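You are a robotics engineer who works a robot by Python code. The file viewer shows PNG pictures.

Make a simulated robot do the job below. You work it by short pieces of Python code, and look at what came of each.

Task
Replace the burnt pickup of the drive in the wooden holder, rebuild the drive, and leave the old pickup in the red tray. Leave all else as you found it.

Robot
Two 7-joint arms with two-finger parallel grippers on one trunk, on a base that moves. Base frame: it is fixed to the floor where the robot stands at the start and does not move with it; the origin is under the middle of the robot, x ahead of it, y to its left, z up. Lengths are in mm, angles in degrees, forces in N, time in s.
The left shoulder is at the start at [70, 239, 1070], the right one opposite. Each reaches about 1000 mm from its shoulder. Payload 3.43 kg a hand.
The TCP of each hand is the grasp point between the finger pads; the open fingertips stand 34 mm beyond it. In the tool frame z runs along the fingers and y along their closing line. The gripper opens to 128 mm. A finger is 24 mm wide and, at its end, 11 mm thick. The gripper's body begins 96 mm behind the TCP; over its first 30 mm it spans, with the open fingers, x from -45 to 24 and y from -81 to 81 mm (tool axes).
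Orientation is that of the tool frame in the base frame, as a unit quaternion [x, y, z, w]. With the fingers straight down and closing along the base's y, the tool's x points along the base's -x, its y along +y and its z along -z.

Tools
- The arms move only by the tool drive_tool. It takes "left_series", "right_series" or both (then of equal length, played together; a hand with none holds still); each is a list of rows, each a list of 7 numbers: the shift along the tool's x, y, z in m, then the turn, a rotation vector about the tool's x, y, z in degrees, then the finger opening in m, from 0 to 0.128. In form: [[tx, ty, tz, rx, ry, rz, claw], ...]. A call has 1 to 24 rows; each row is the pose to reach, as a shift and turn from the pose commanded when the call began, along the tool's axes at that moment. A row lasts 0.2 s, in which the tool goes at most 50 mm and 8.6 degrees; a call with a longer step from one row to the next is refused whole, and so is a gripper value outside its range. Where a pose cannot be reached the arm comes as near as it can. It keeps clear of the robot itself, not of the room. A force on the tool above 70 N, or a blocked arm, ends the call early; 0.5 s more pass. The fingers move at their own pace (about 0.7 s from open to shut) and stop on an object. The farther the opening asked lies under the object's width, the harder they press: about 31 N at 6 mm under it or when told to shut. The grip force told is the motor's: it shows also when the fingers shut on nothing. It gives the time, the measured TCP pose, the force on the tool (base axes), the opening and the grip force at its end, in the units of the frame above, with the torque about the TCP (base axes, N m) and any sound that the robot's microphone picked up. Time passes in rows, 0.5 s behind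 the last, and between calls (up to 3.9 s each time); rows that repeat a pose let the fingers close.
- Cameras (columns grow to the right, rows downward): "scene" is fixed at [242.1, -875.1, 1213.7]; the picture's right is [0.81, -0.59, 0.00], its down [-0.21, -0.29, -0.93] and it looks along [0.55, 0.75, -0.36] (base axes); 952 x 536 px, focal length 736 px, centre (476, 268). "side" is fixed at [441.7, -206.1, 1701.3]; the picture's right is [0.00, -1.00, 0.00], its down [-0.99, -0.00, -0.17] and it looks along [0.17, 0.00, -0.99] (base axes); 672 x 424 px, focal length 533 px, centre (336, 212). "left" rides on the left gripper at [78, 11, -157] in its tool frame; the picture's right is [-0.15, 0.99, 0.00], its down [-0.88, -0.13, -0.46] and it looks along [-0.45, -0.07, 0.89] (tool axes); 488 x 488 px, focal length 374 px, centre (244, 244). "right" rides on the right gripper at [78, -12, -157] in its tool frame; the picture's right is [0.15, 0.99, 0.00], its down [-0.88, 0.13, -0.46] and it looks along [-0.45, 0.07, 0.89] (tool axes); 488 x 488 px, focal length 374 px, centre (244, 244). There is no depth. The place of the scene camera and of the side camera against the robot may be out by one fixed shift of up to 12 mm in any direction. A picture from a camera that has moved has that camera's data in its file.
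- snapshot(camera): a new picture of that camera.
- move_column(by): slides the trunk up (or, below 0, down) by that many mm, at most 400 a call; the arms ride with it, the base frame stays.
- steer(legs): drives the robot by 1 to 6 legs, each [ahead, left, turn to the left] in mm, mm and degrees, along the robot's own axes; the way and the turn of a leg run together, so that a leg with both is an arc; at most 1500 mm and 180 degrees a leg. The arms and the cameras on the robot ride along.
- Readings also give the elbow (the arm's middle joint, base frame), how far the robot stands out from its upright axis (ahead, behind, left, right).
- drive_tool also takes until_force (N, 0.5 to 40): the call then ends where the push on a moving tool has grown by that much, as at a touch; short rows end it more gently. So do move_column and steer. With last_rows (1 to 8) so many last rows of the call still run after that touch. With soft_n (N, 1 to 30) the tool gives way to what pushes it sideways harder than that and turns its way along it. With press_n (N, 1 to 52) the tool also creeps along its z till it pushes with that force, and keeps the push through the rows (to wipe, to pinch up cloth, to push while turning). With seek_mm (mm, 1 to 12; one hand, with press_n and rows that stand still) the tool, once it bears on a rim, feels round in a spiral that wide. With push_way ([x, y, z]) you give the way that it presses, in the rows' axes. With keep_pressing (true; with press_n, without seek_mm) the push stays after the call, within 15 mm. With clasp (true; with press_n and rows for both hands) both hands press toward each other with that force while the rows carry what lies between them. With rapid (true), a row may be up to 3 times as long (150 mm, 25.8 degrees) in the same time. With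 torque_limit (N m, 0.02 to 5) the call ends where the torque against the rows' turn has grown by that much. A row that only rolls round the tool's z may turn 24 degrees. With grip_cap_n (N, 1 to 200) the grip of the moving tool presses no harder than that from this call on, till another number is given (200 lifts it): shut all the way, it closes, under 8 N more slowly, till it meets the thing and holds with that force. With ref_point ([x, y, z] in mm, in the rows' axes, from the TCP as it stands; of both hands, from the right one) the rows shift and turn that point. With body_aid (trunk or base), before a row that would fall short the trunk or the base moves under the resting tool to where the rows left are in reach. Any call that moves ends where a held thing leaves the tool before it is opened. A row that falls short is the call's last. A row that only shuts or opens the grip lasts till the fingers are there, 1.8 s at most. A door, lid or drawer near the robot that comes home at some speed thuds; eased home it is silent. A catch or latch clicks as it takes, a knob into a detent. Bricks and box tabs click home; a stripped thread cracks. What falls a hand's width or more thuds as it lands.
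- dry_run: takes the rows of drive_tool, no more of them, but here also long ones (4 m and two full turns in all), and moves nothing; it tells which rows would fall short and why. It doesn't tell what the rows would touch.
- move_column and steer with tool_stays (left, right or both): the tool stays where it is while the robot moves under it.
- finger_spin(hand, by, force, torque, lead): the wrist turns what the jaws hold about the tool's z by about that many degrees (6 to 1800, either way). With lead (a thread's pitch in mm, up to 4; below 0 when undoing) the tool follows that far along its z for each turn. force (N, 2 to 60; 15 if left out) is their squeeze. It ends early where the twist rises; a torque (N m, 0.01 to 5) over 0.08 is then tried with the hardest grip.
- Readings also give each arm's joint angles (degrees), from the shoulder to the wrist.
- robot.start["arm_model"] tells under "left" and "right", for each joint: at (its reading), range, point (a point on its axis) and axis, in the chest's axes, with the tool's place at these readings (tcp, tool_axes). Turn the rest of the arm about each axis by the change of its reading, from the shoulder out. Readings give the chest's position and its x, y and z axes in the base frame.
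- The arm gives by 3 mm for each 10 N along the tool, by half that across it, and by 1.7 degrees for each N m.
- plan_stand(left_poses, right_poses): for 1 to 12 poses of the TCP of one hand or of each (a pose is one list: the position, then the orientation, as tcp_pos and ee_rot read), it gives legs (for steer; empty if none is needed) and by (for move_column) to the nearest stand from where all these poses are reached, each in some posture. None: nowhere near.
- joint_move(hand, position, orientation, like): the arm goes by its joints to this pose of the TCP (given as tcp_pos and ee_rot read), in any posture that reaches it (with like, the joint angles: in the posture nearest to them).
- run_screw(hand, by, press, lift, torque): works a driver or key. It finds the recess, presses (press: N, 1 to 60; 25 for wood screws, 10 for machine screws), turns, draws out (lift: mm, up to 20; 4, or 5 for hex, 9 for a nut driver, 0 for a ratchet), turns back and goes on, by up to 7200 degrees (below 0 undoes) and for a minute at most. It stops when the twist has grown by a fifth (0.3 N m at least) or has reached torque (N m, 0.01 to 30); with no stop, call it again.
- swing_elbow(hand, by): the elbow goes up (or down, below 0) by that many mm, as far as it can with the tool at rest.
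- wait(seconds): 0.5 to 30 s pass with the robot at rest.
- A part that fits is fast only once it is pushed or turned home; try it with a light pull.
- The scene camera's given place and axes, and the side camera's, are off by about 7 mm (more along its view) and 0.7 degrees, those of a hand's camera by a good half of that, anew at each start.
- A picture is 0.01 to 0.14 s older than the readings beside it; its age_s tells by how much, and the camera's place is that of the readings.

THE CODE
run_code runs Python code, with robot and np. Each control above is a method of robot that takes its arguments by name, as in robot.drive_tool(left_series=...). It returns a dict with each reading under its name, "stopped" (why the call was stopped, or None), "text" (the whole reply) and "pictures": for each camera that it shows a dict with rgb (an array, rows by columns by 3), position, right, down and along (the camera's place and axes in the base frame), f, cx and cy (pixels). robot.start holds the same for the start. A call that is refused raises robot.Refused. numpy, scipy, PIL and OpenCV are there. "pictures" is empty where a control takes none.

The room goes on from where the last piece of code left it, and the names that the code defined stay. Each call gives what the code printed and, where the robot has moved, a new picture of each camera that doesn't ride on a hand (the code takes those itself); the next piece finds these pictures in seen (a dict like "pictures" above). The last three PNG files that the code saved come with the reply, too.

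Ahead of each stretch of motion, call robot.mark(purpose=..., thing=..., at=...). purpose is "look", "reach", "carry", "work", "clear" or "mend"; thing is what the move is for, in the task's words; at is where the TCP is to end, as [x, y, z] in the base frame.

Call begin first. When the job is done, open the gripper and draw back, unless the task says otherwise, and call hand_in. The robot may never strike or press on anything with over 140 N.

Request:
begin()

```text
The code runs in /workdir/runs/start0.
clock: 0.0
left_tcp_pos: [622.4, 25.0, 1030.5]
left_ee_rot: [0.0, 1.0, 0.002, -0.001]
left_ft_force: [-1.6, 0.7, -0.5]
left_torque: [-0.03, -0.01, -0.03]
left_grip_width: 127.8
left_grip_force: 0.2
left_joint angles: [95.5, 12.7, -66.3, 82.5, 92.3, -115.3, 71.4]
left_elbow: [490.8, 303.4, 1123.9]
right_tcp_pos: [390.9, -446.9, 991.8]
right_ee_rot: [0.001, 1.0, 0.001, 0.0]
right_ft_force: [-0.5, -0.4, 0.2]
right_torque: [0.05, -0.05, -0.03]
right_grip_width: 127.9
right_grip_force: 0.0
right_joint angles: [82.9, 80.1, -52.0, 126.6, -71.5, 115.2, -129.8]
right_elbow: [168.7, -657.5, 1078.1]
trunk travel left (down, up): [-550.0, 390.0]
robot x, y, heading: [2.1, -0.4, -0.2]
stands out: [674.0, 299.0, 384.0, 738.0]
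chest position: [4.8, -1.3, 1069.0]
chest axes: [[1.0, 0.0, -0.0037], [0.0, 1.0, 0.0018], [0.0037, -0.0018, 1.0]]
at 0 s; pictures: scene, side
```

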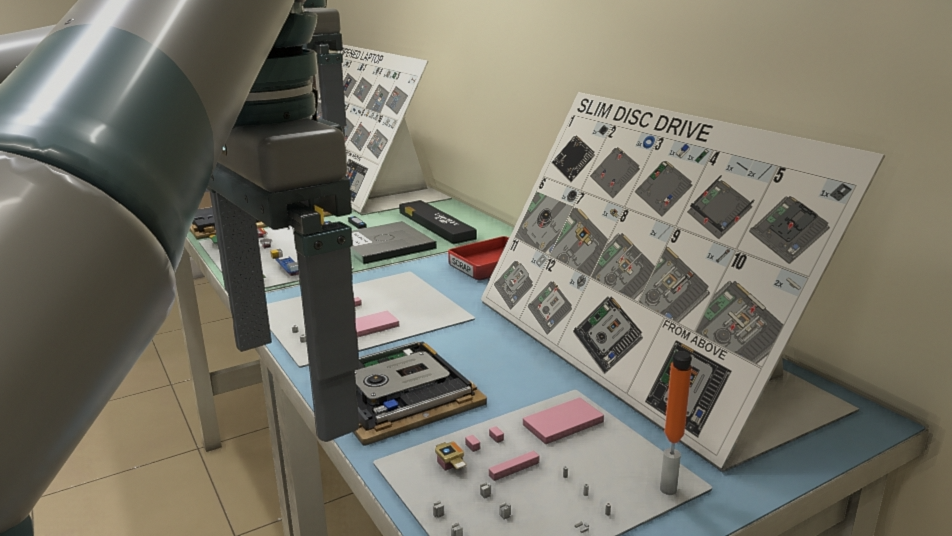

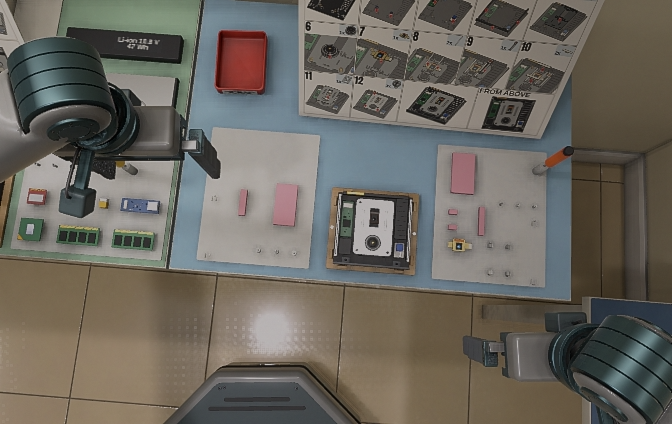

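```python
from PIL import Image
import os
print(os.getcwd())
print({k:(type(v)) for k,v in robot.start.items()})
P=robot.start['pictures']
for k,v in P.items():
    print(k,{a:(b if a!='rgb' else b.shape) for a,b in v.items()})
def crop(rgb,box,s,name):
    im=Image.fromarray(rgb).crop(box)
    im=im.resize((int(im.width*s),int(im.height*s)),Image.LANCZOS); im.save(name)
crop(P['scene']['rgb'],(470,80,900,480),3,'a.png')
crop(P['side']['rgb'],(180,0,600,310),3,'b.png')
crop(P['scene']['rgb'],(330,320,730,536),3.5,'c.png')
print(robot.start['arm_model'])
```

```text
/workdir/runs/start0
{'stopped': <class 'NoneType'>, 'text': <class 'str'>, 'clock': <class 'float'>, 'left_tcp_pos': <class 'list'>, 'left_ee_rot': <class 'list'>, 'left_ft_force': <class 'list'>, 'left_torque': <class 'list'>, 'left_grip_width': <class 'float'>, 'left_grip_force': <class 'float'>, 'left_joint angles': <class 'list'>, 'left_elbow': <class 'list'>, 'right_tcp_pos': <class 'list'>, 'right_ee_rot': <class 'list'>, 'right_ft_force': <class 'list'>, 'right_torque': <class 'list'>, 'right_grip_width': <class 'float'>, 'right_grip_force': <class 'float'>, 'right_joint angles': <class 'list'>, 'right_elbow': <class 'list'>, 'trunk travel left (down, up)': <class 'list'>, 'robot x, y, heading': <class 'list'>, 'stands out': <class 'list'>, 'chest position': <class 'list'>, 'chest axes': <class 'list'>, 'pictures': <class 'dict'>, 'arm_model': <class 'dict'>}
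scene {'position': array([ 242.1, -875.1, 1213.7]), 'right': array([ 0.8075, -0.5898,  0.    ]), 'down': array([-0.2135, -0.2923, -0.9322]), 'along': array([ 0.5498,  0.7528, -0.362 ]), 'f': 736.3, 'cx': 476.0, 'cy': 268.0, 'age_s': 0.017, 'rgb': (536, 952, 3)}
right {'position': array([ 314. , -459.9, 1149.8]), 'right': array([-0.1464,  0.9892,  0.0015]), 'down': array([0.8809, 0.1298, 0.455 ]), 'along': array([ 0.4499,  0.068 , -0.8904]), 'f': 373.6, 'cx': 244.0, 'cy': 244.0, 'age_s': 0.037, 'rgb': (488, 488, 3)}
left {'position': array([ 544.8,   36.5, 1188.3]), 'right': array([0.1472, 0.9891, 0.002 ]), 'down': array([ 0.881 , -0.132 ,  0.4542]), 'along': array([ 0.4495, -0.0651, -0.8909]), 'f': 373.6, 'cx': 244.0, 'cy': 244.0, 'age_s': 0.025, 'rgb': (488, 488, 3)}
side {'position': array([ 441.7, -206.1, 1701.3]), 'right': array([ 0.0016, -1.    ,  0.    ]), 'down': array([-0.9859, -0.0016, -0.1676]), 'along': array([ 1.676e-01,  3.000e-04, -9.859e-01]), 'f': 532.7, 'cx': 336.0, 'cy': 212.0, 'age_s': 0.023, 'rgb': (424, 672, 3)}
{'left': {'at': [95.54, 12.73, -66.33, 82.47, 92.29, -115.26, 71.41], 'range': [[-66.0, 170.0], [-23.0, 147.0], [-147.0, 147.0], [2.0, 144.0], [-164.0, 164.0], [-115.0, 115.0], [-172.0, 172.0]], 'point': [[66.1, 165.2, 0.3], [66.1, 241.3, 0.2], [190.8, 269.6, 12.7], [487.1, 306.6, 55.6], [548.7, 225.4, 103.3], [614.2, 29.4, 201.8], [614.5, 29.3, 146.8]], 'axis': [[0.0, -1.0, 0.0018], [-0.1001, 0.0017, 0.995], [-0.9705, -0.2204, -0.0973], [0.1797, -0.3933, -0.9017], [-0.2863, 0.856, -0.4304], [-0.9475, -0.3196, -0.0052], [-0.0063, 0.0022, 1.0]], 'slides': [False, False, False, False, False, False, False], 'tcp': [615.7, 28.9, -34.2], 'tool_axes': [[-1.0, -0.0008, -0.0063], [-0.0008, 1.0, -0.0022], [0.0063, -0.0022, -1.0]]}, 'right': {'at': [82.9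, 80.11, -51.99, 126.55, -71.49, 115.2, -129.83], 'range': [[-66.0, 170.0], [-23.0, 147.0], [-147.0, 147.0], [2.0, 144.0], [-164.0, 164.0], [-115.0, 115.0], [-172.0, 172.0]], 'point': [[66.1, -161.4, 0.9], [66.1, -237.6, 1.0], [88.0, -364.2, -1.4], [166.7, -655.2, 9.8], [249.7, -603.4, 65.4], [381.7, -444.0, 163.3], [382.1, -444.2, 108.3]], 'axis': [[0.0, -1.0, 0.0018], [-0.12, -0.0017, -0.9928], [0.1706, -0.9852, -0.0189], [-0.5077, -0.1043, 0.8552], [0.5767, 0.6962, 0.4274], [-0.768, 0.6404, -0.0067], [0.0064, -0.0029, -1.0]], 'slides': [False, False, False, False, False, False, False], 'tcp': [383.2, -444.7, -72.7], 'tool_axes': [[-1.0, -0.0002, -0.0063], [-0.0002, 1.0, -0.0029], [0.0064, -0.0029, -1.0]]}}
at 0 s; pictures: a.png, b.png, c.png
```

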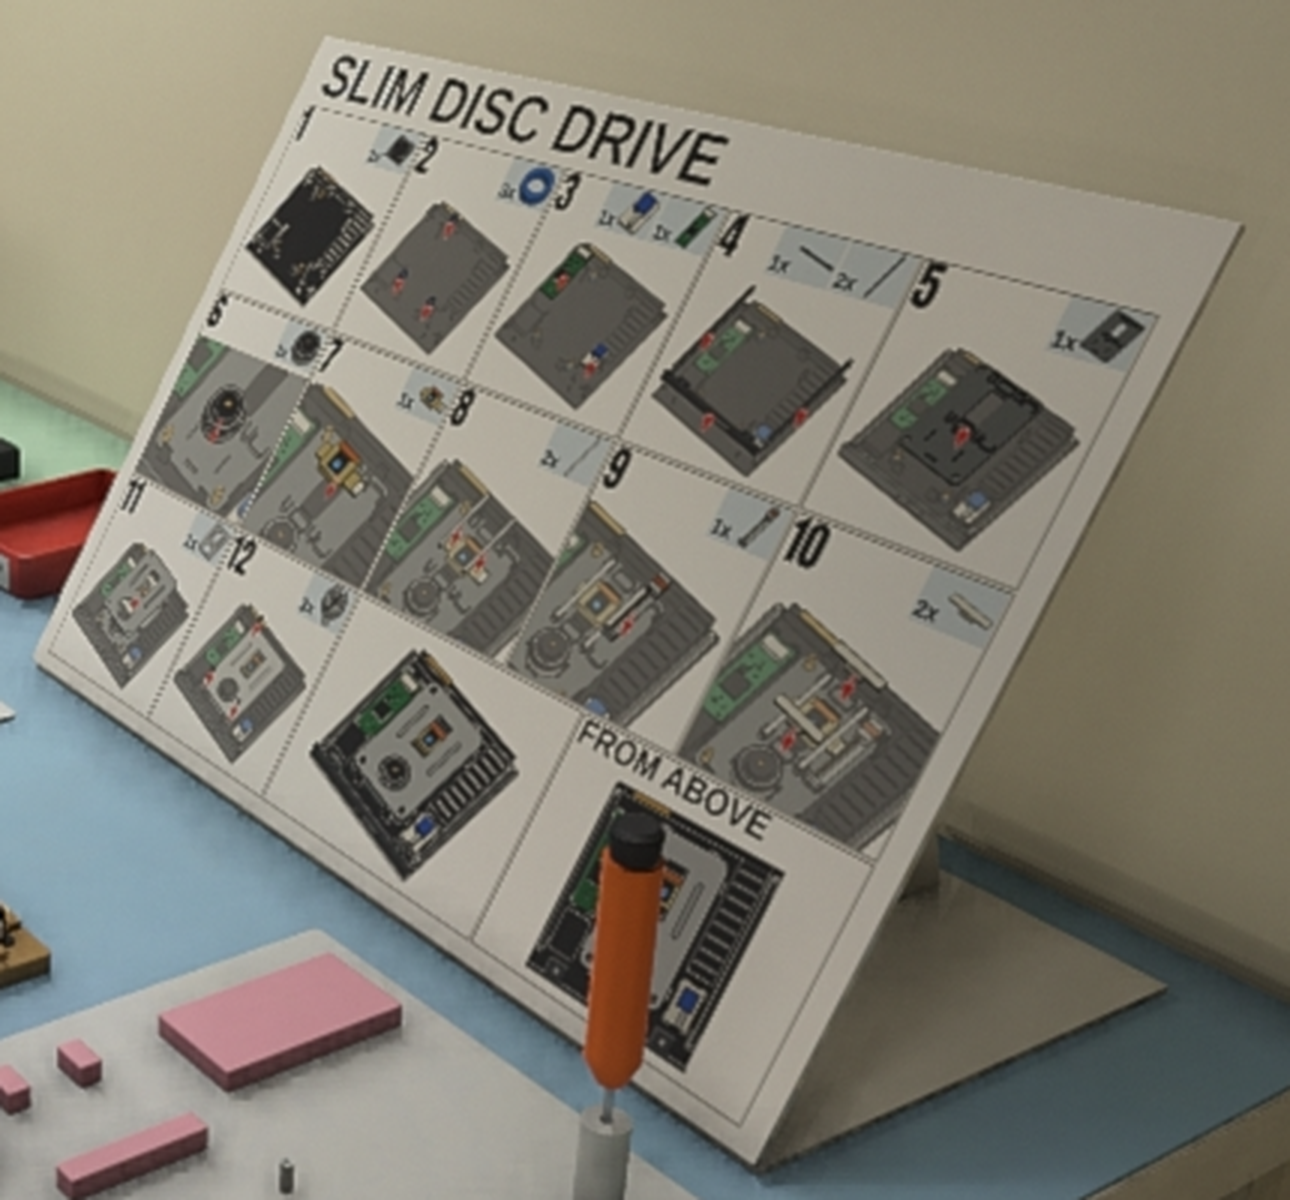

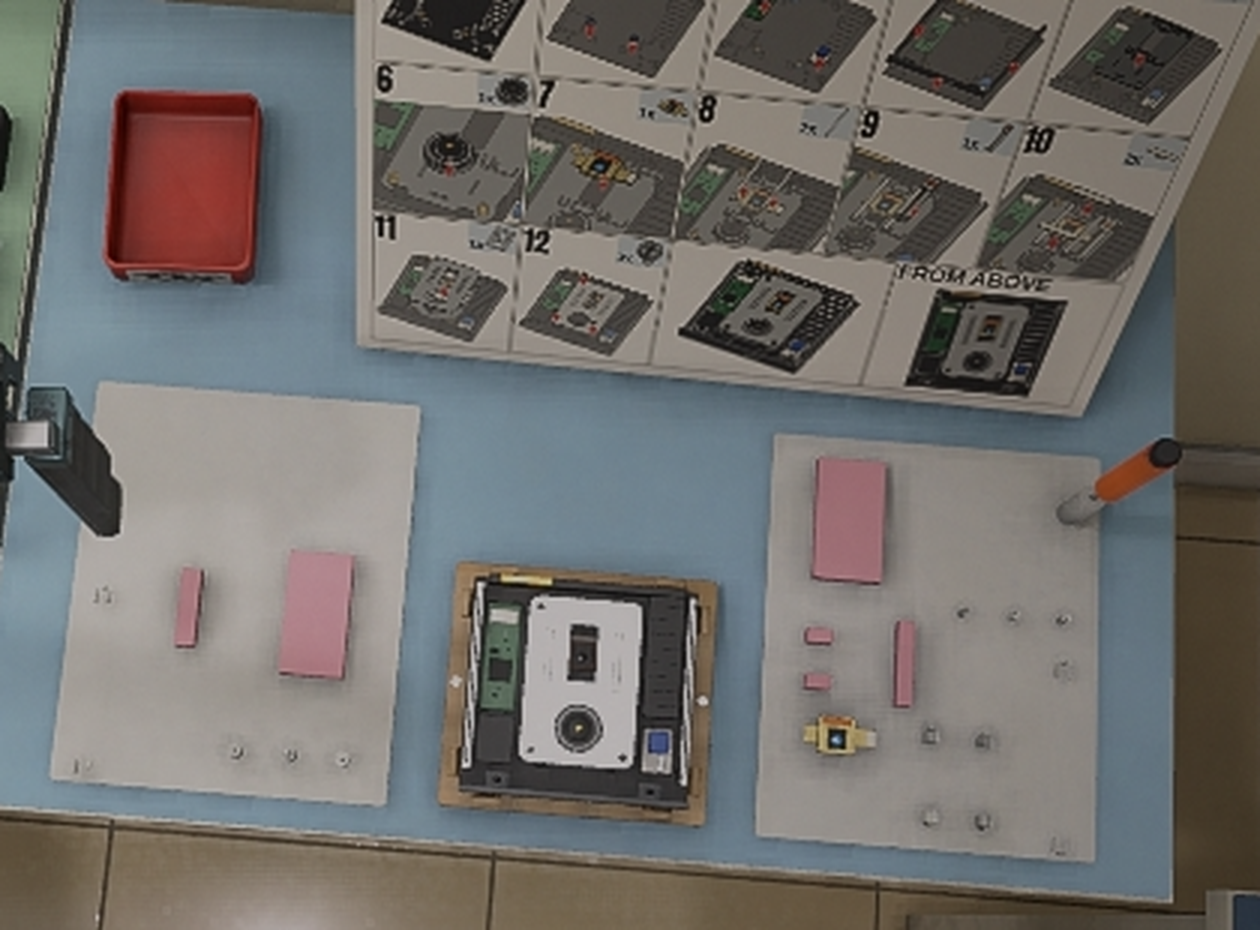

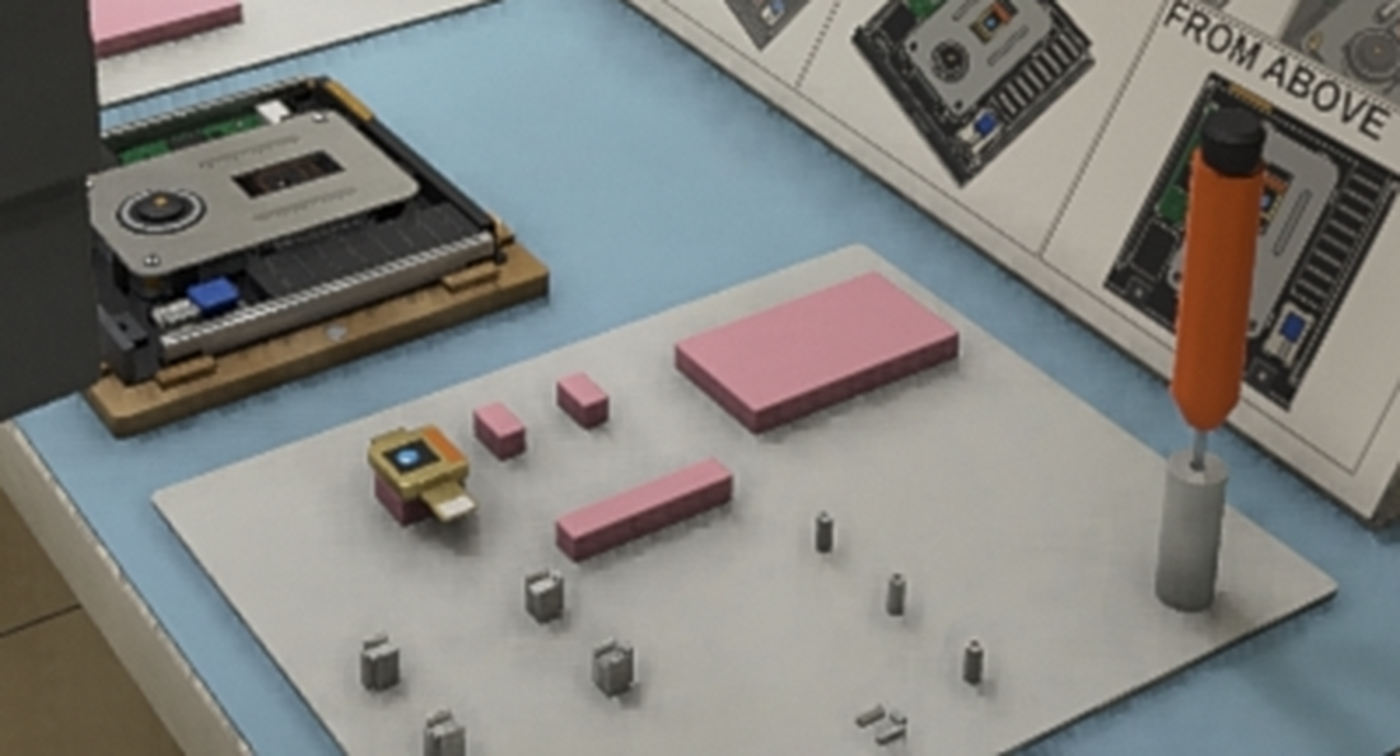

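```python
import cv2
def save(rgb,name,s=1):
    im=Image.fromarray(rgb)
    if s!=1: im=im.resize((int(im.width*s),int(im.height*s)),Image.LANCZOS)
    im.save(name)
save(np.hstack([P['left']['rgb'],P['right']['rgb']]),'a.png',1.6)
src=np.float32([[578,92],[884,154],[723,469],[482,301]])
W,H=1600,1130
M=cv2.getPerspectiveTransform(src,np.float32([[0,0],[W,0],[W,H],[0,H]]))
Image.fromarray(cv2.warpPerspective(P['scene']['rgb'],M,(W,H),flags=cv2.INTER_LANCZOS4)).save('b.png')
crop(P['side']['rgb'],(320,175,430,285),10,'c.png')
print(robot.start['text'])
```

```text
clock: 0.0
left_tcp_pos: [622.4, 25.0, 1030.5]
left_ee_rot: [0.0, 1.0, 0.002, -0.001]
left_ft_force: [-1.6, 0.7, -0.5]
left_torque: [-0.03, -0.01, -0.03]
left_grip_width: 127.8
left_grip_force: 0.2
left_joint angles: [95.5, 12.7, -66.3, 82.5, 92.3, -115.3, 71.4]
left_elbow: [490.8, 303.4, 1123.9]
right_tcp_pos: [390.9, -446.9, 991.8]
right_ee_rot: [0.001, 1.0, 0.001, 0.0]
right_ft_force: [-0.5, -0.4, 0.2]
right_torque: [0.05, -0.05, -0.03]
right_grip_width: 127.9
right_grip_force: 0.0
right_joint angles: [82.9, 80.1, -52.0, 126.6, -71.5, 115.2, -129.8]
right_elbow: [168.7, -657.5, 1078.1]
trunk travel left (down, up): [-550.0, 390.0]
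robot x, y, heading: [2.1, -0.4, -0.2]
stands out: [674.0, 299.0, 384.0, 738.0]
chest position: [4.8, -1.3, 1069.0]
chest axes: [[1.0, 0.0, -0.0037], [0.0, 1.0, 0.0018], [0.0037, -0.0018, 1.0]]
at 0 s; pictures: a.png, b.png, c.png
```

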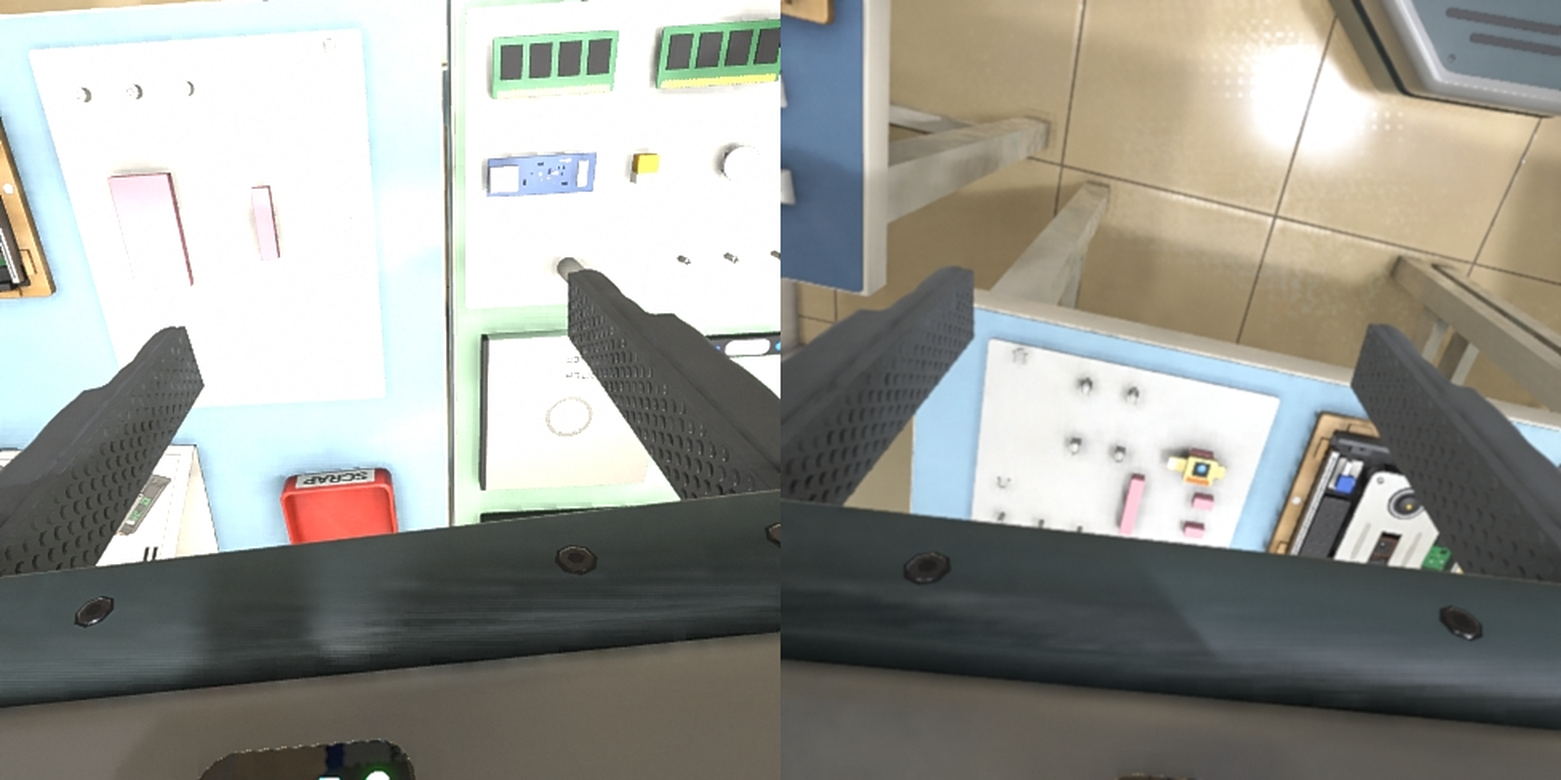

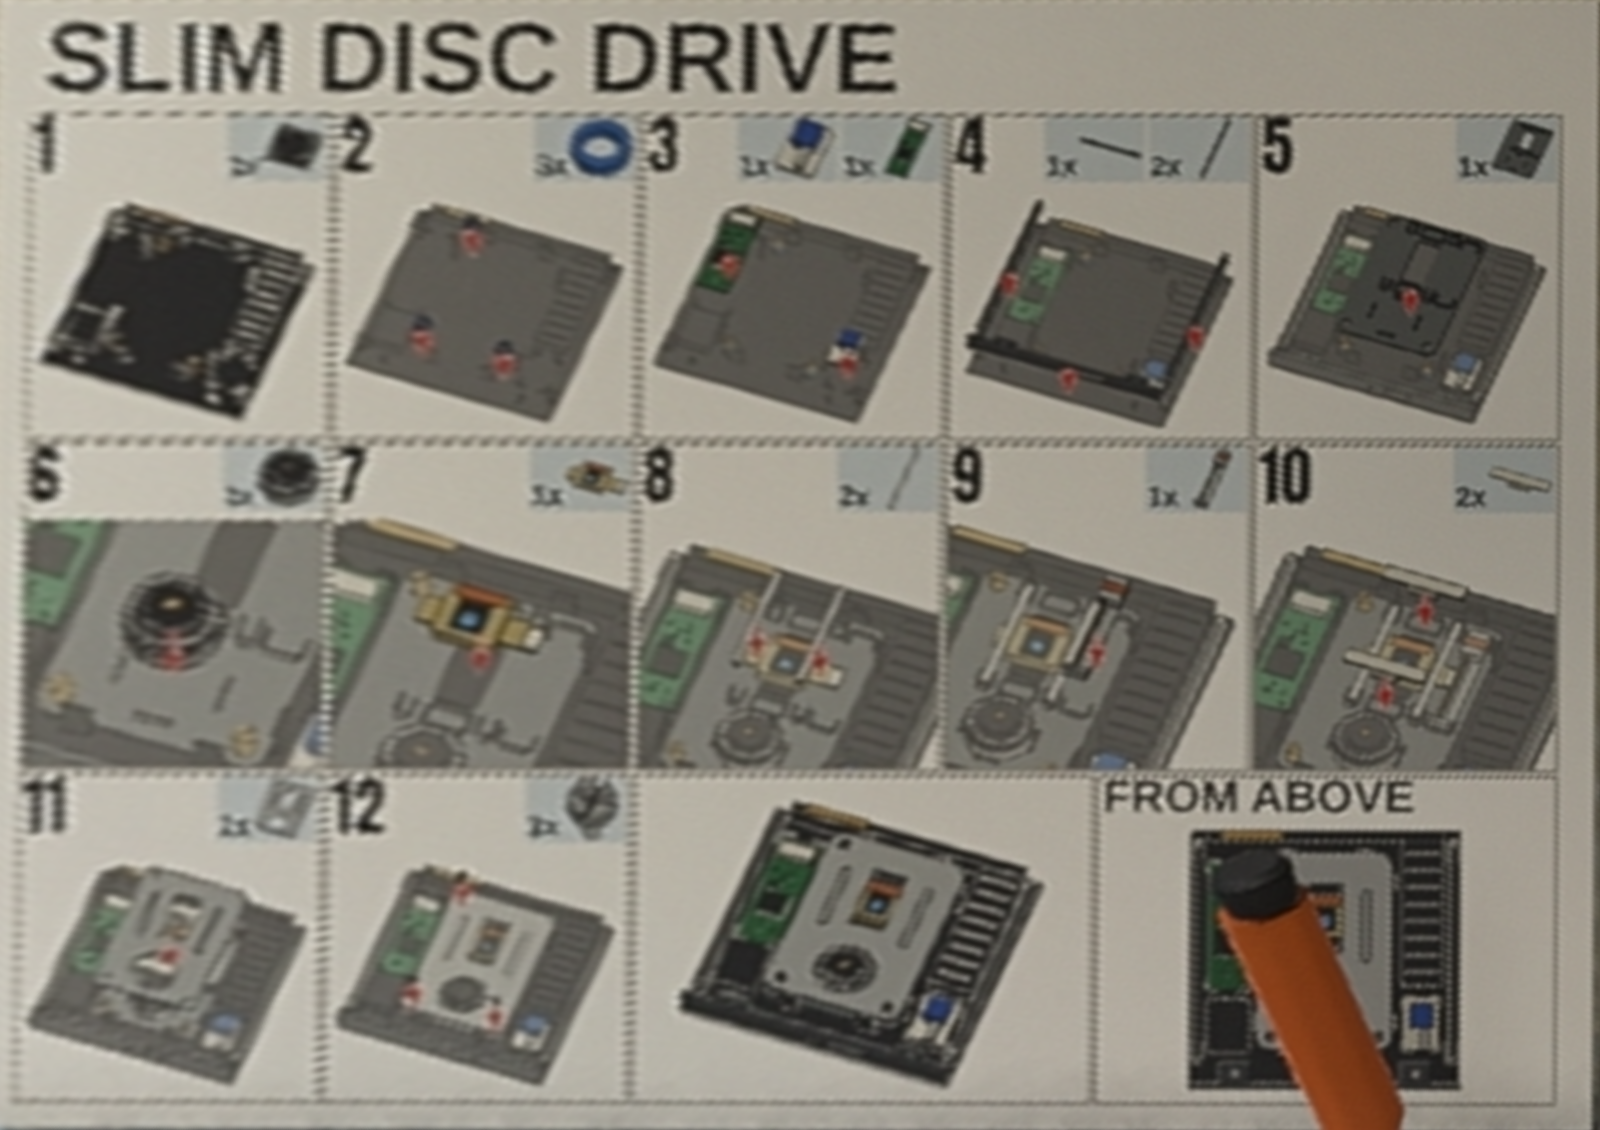

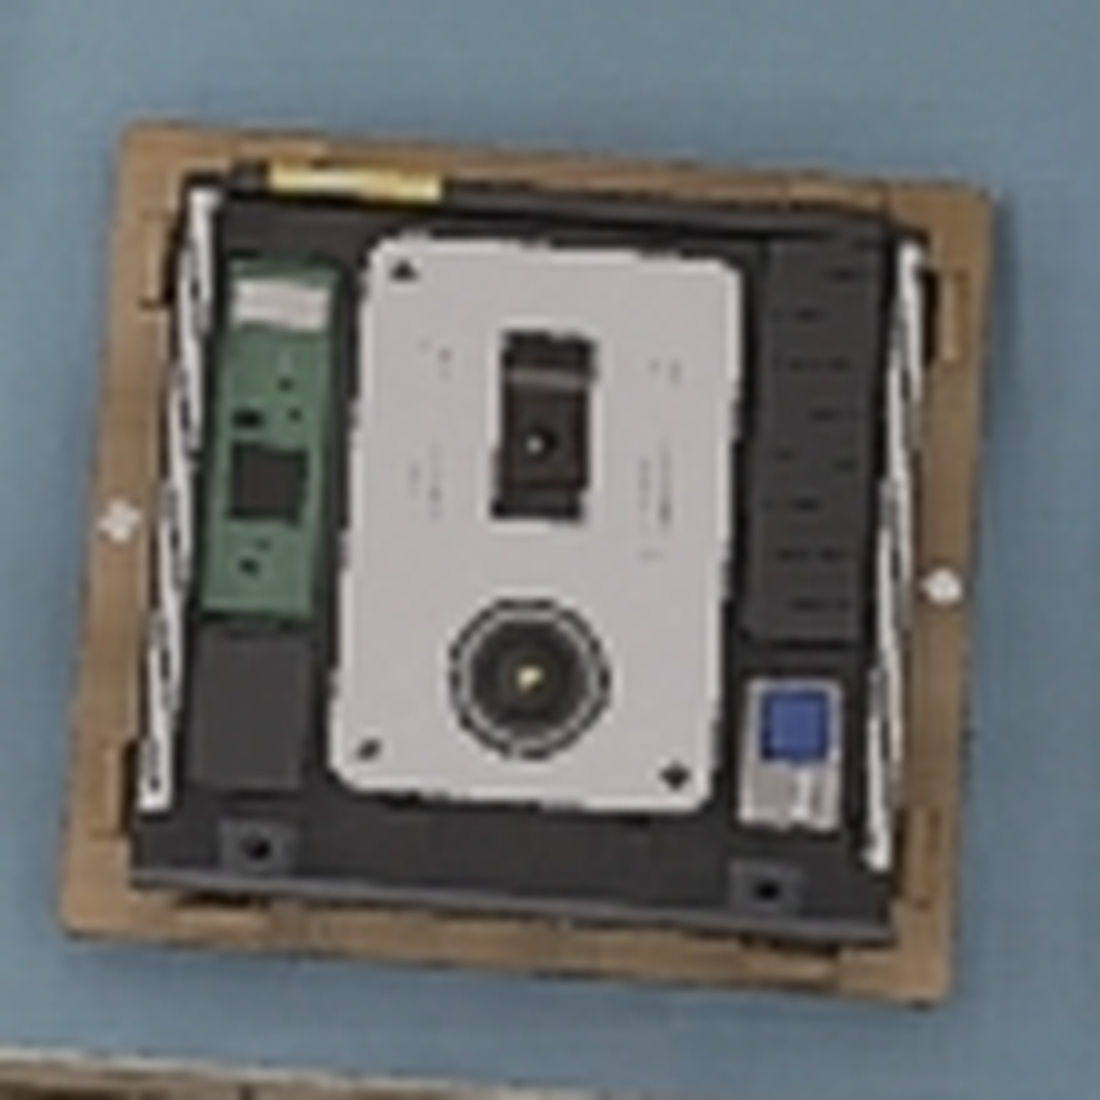

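```python
from scipy.spatial.transform import Rotation as Rot
from scipy.optimize import least_squares
np.set_printoptions(precision=2,suppress=True,linewidth=160)
def ray(c,u,v):
    d=np.array(c['along'])+np.array(c['right'])*(u-c['cx'])/c['f']+np.array(c['down'])*(v-c['cy'])/c['f']
    return d/np.linalg.norm(d)
def proj(c,p):
    d=np.array(p,float)-c['position']
    z=d@c['along']
    return np.stack([c['cx']+c['f']*(d@c['right'])/z,c['cy']+c['f']*(d@c['down'])/z],-1)
def onz(c,u,v,z):
    d=ray(c,u,v); return c['position']+d*(z-c['position'][2])/d[2]
def tri(obs):
    A=np.zeros((3,3));b=np.zeros(3)
    for c,u,v in obs:
        d=ray(c,u,v);M=np.eye(3)-np.outer(d,d);A+=M;b+=M@c['position']
    p=np.linalg.solve(A,b)
    return p,[np.round(proj(c,p)-[u,v],1) for c,u,v in obs]
sc,sd,cr,cl=P['scene'],P['side'],P['right'],P['left']
pts={'mat -x+y':[(sc,373.7,461.5),(sd,432.3,278.3),(cr,311,249)],
'mat +x+y':[(sc,575,389.5),(sd,438.3,144.7)],
'mat +x-y':[(sc,712,488),(sd,546.7,152.7)],
'mat -x-y':[(cr,131,212.5),(sd,544.7,286.7)],
'lens':[(sc,330+407/3.5,320+457/3.5),(sd,180+836/3,739/3),(cr,(1201-780)/1.6,469/1.6)],
'spindle':[(sc,330+161/3.5,320+202/3.5),(sd,320+52.8,175+67.8)],
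'screw fr':[(sc,330+152/3.5,320+260/3.5),(sd,320+67.6,175+77.4),(cr,(1380-780)/1.6,481/1.6)],
'screw bl':[(sc,330+321/3.5,320+118/3.5),(sd,320+40.3,175+27)],
'drv top':[(sc,330+1233/3.5,320+128/3.5),(sd,180+1165/3,453/3)],
'drv stand top':[(sc,330+1198/3.5,320+465/3.5),(sd,180+1092/3,502/3)],
'lmat +x-y':[(sc,475,318),(sd,180+420/3,406/3)],
'lmat +x+y':[(sc,411,271.5),(sd,180+100/3,381/3),(cl,385/1.6,396/1.6)],
'lmat -x-y':[(sc,298,366),(sd,180+386/3,804/3),(cl,31/1.6,50/1.6)],
}
for k,o in pts.items(): print(k,*tri(o))
crop(sc['rgb'],(630,335,730,510),7,'a.png')
crop(sd['rgb'],(425,135,585,295),7,'b.png')
crop(cr['rgb'],(110,200,430,370),5,'c.png')
```

```text
mat -x+y [ 486.95 -366.96  808.02] [array([-10.8,   3.2]), array([ 0.2, -3.1]), array([-3.4,  3.6])]
mat +x+y [ 718.31 -387.17  811.78] [array([-7. ,  2.4]), array([ 2.4, -3.9])]
mat +x-y [ 702.78 -574.19  811.03] [array([-7. ,  2.5]), array([ 2.4, -2.9])]
mat -x-y [ 467.66 -549.74  811.34] [array([-1.7,  0.4]), array([-1. ,  0.3])]
lens [ 538.72 -409.38  822.09] [array([-9.8,  3.5]), array([ 0.1, -2.9]), array([-3.5,  3.1])]
spindle [ 546.15 -269.62  830.46] [array([-7.9,  1.8]), array([ 1.9, -4.6])]
screw fr [ 528.52 -291.44  826.51] [array([-10.3,   2.8]), array([ 0.3, -3.3]), array([-3.8,  3.5])]
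screw bl [ 614.56 -249.85  828.36] [array([-7.2,  1.9]), array([ 2.1, -4.4])]
drv top [ 668.64 -554.49  938.66] [array([-7.5,  3.1]), array([ 2.9, -3.3])]
drv stand top [ 668.4  -553.8   848.58] [array([-9. ,  3.2]), array([ 3. , -3.9])]
lmat +x-y [ 736.13 -181.95  812.05] [array([-6.8,  2. ]), array([ 2.4, -4.6])]
lmat +x+y [748.38   3.49 811.03] [array([-9.2,  3.6]), array([ 2.8, -3. ]), array([0.4, 7.2])]
lmat -x-y [ 503.33 -160.17  808.38] [array([-9.3,  2.5]), array([-0.1, -2.9]), array([-1.6,  7.1])]
at 0 s; pictures: a.png, b.png, c.png
```

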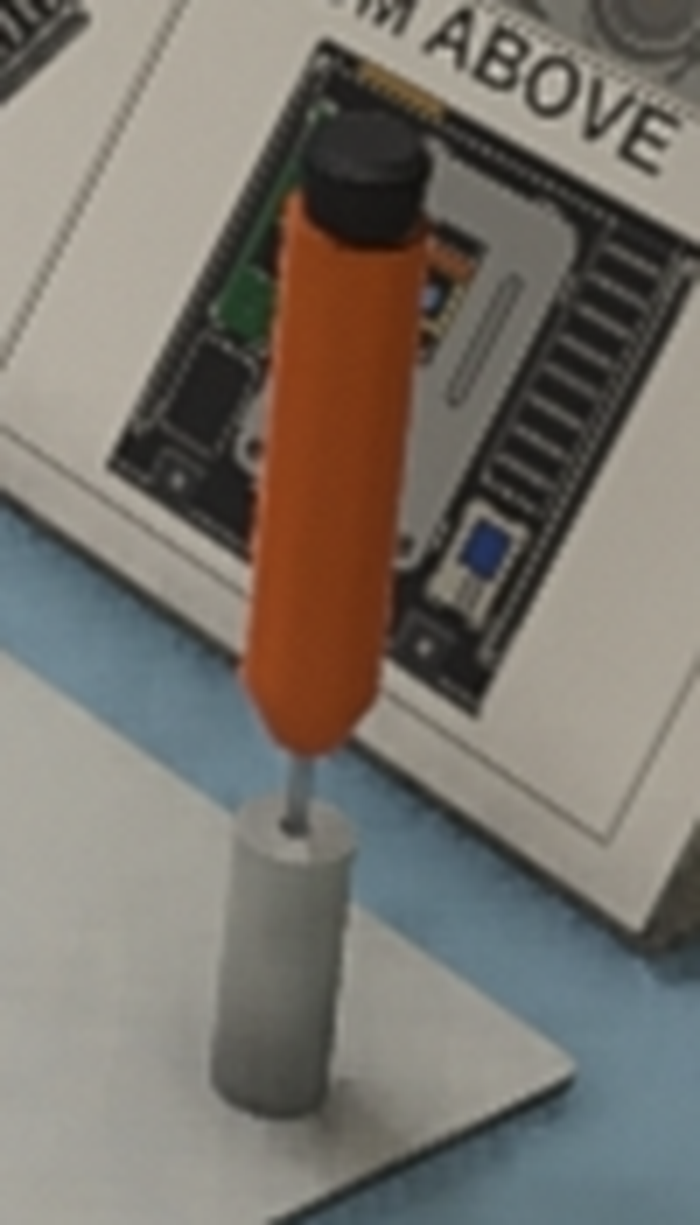

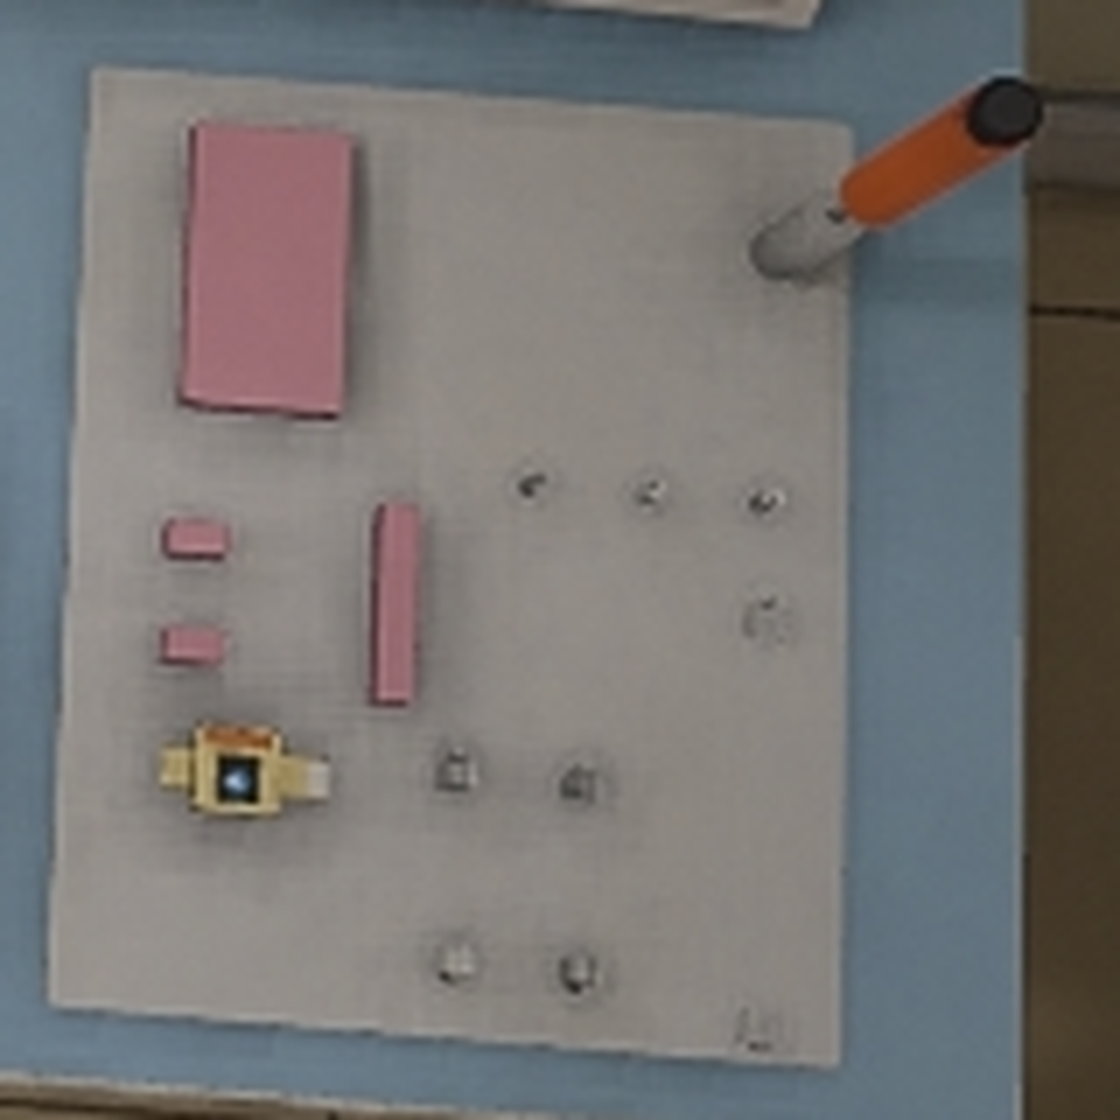

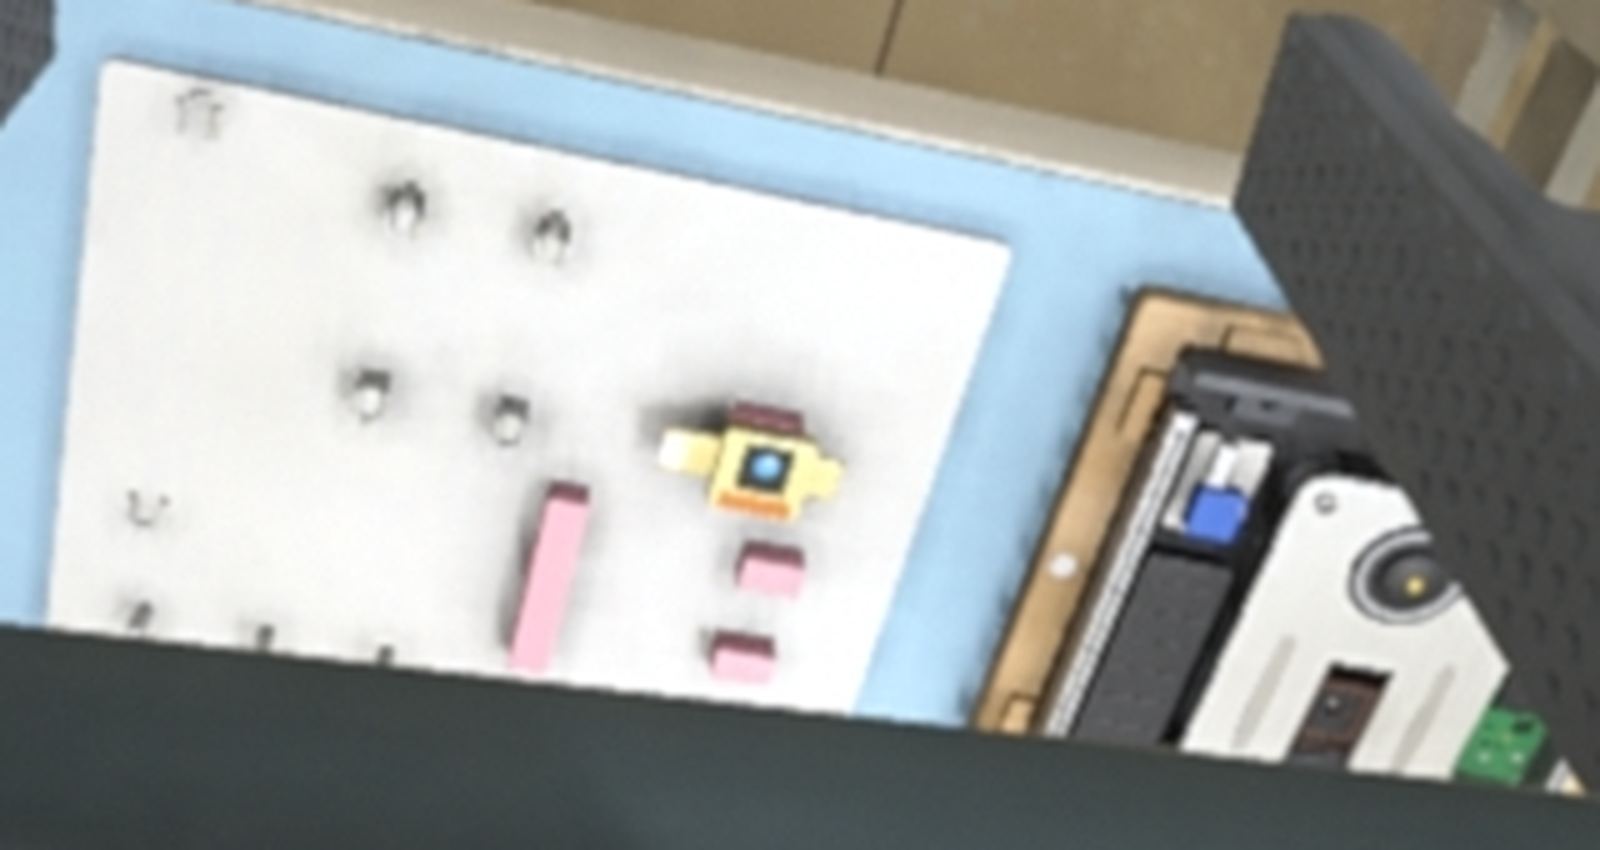

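```python
import time
r=robot.snapshot(camera='side'); print(r.keys()); print(r['text'])
def snap(cam,n=6):
    L=[robot.snapshot(camera=cam)['pictures'][cam] for i in range(n)]
    c=dict(L[-1]); A=np.stack([l['rgb'] for l in L]).astype(np.float32)
    c['rgb']=A.mean(0).round().astype(np.uint8); c['f32']=A.mean(0); c['sd']=A.std(0).mean()
    c['poss']=np.array([l['position'] for l in L])
    return c
t=time.time()
S0={k:snap(k,8) for k in ['scene','side','left','right']}
print(time.time()-t)
for k,c in S0.items(): print(k,c['sd'],c['poss'].std(0),c['position'],c['right'],c['down'],c['along'])
crop(S0['scene']['rgb'],(345,335,495,450),9,'a.png')
crop(S0['scene']['rgb'],(420,415,630,536),7,'b.png')
crop(S0['scene']['rgb'],(530,210,810,380),5.5,'c.png')
```

```text
dict_keys(['stopped', 'text', 'taken', 'pictures'])
taken
10.656613111495972
scene 0.6904996 [0. 0. 0.] [ 242.1 -875.1 1213.7] [ 0.81 -0.59  0.  ] [-0.21 -0.29 -0.93] [ 0.55  0.75 -0.36]
side 0.6912283 [0. 0. 0.] [ 441.7 -206.1 1701.3] [ 0. -1.  0.] [-0.99 -0.   -0.17] [ 0.17  0.   -0.99]
left 4.5749016 [0. 0. 0.] [ 544.8   36.5 1188.3] [0.15 0.99 0.  ] [ 0.88 -0.13  0.45] [ 0.45 -0.07 -0.89]
right 2.5433667 [0. 0. 0.] [ 314.  -459.9 1149.8] [-0.15  0.99  0.  ] [0.88 0.13 0.46] [ 0.45  0.07 -0.89]
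at 0 s; pictures: a.png, b.png, c.png
```

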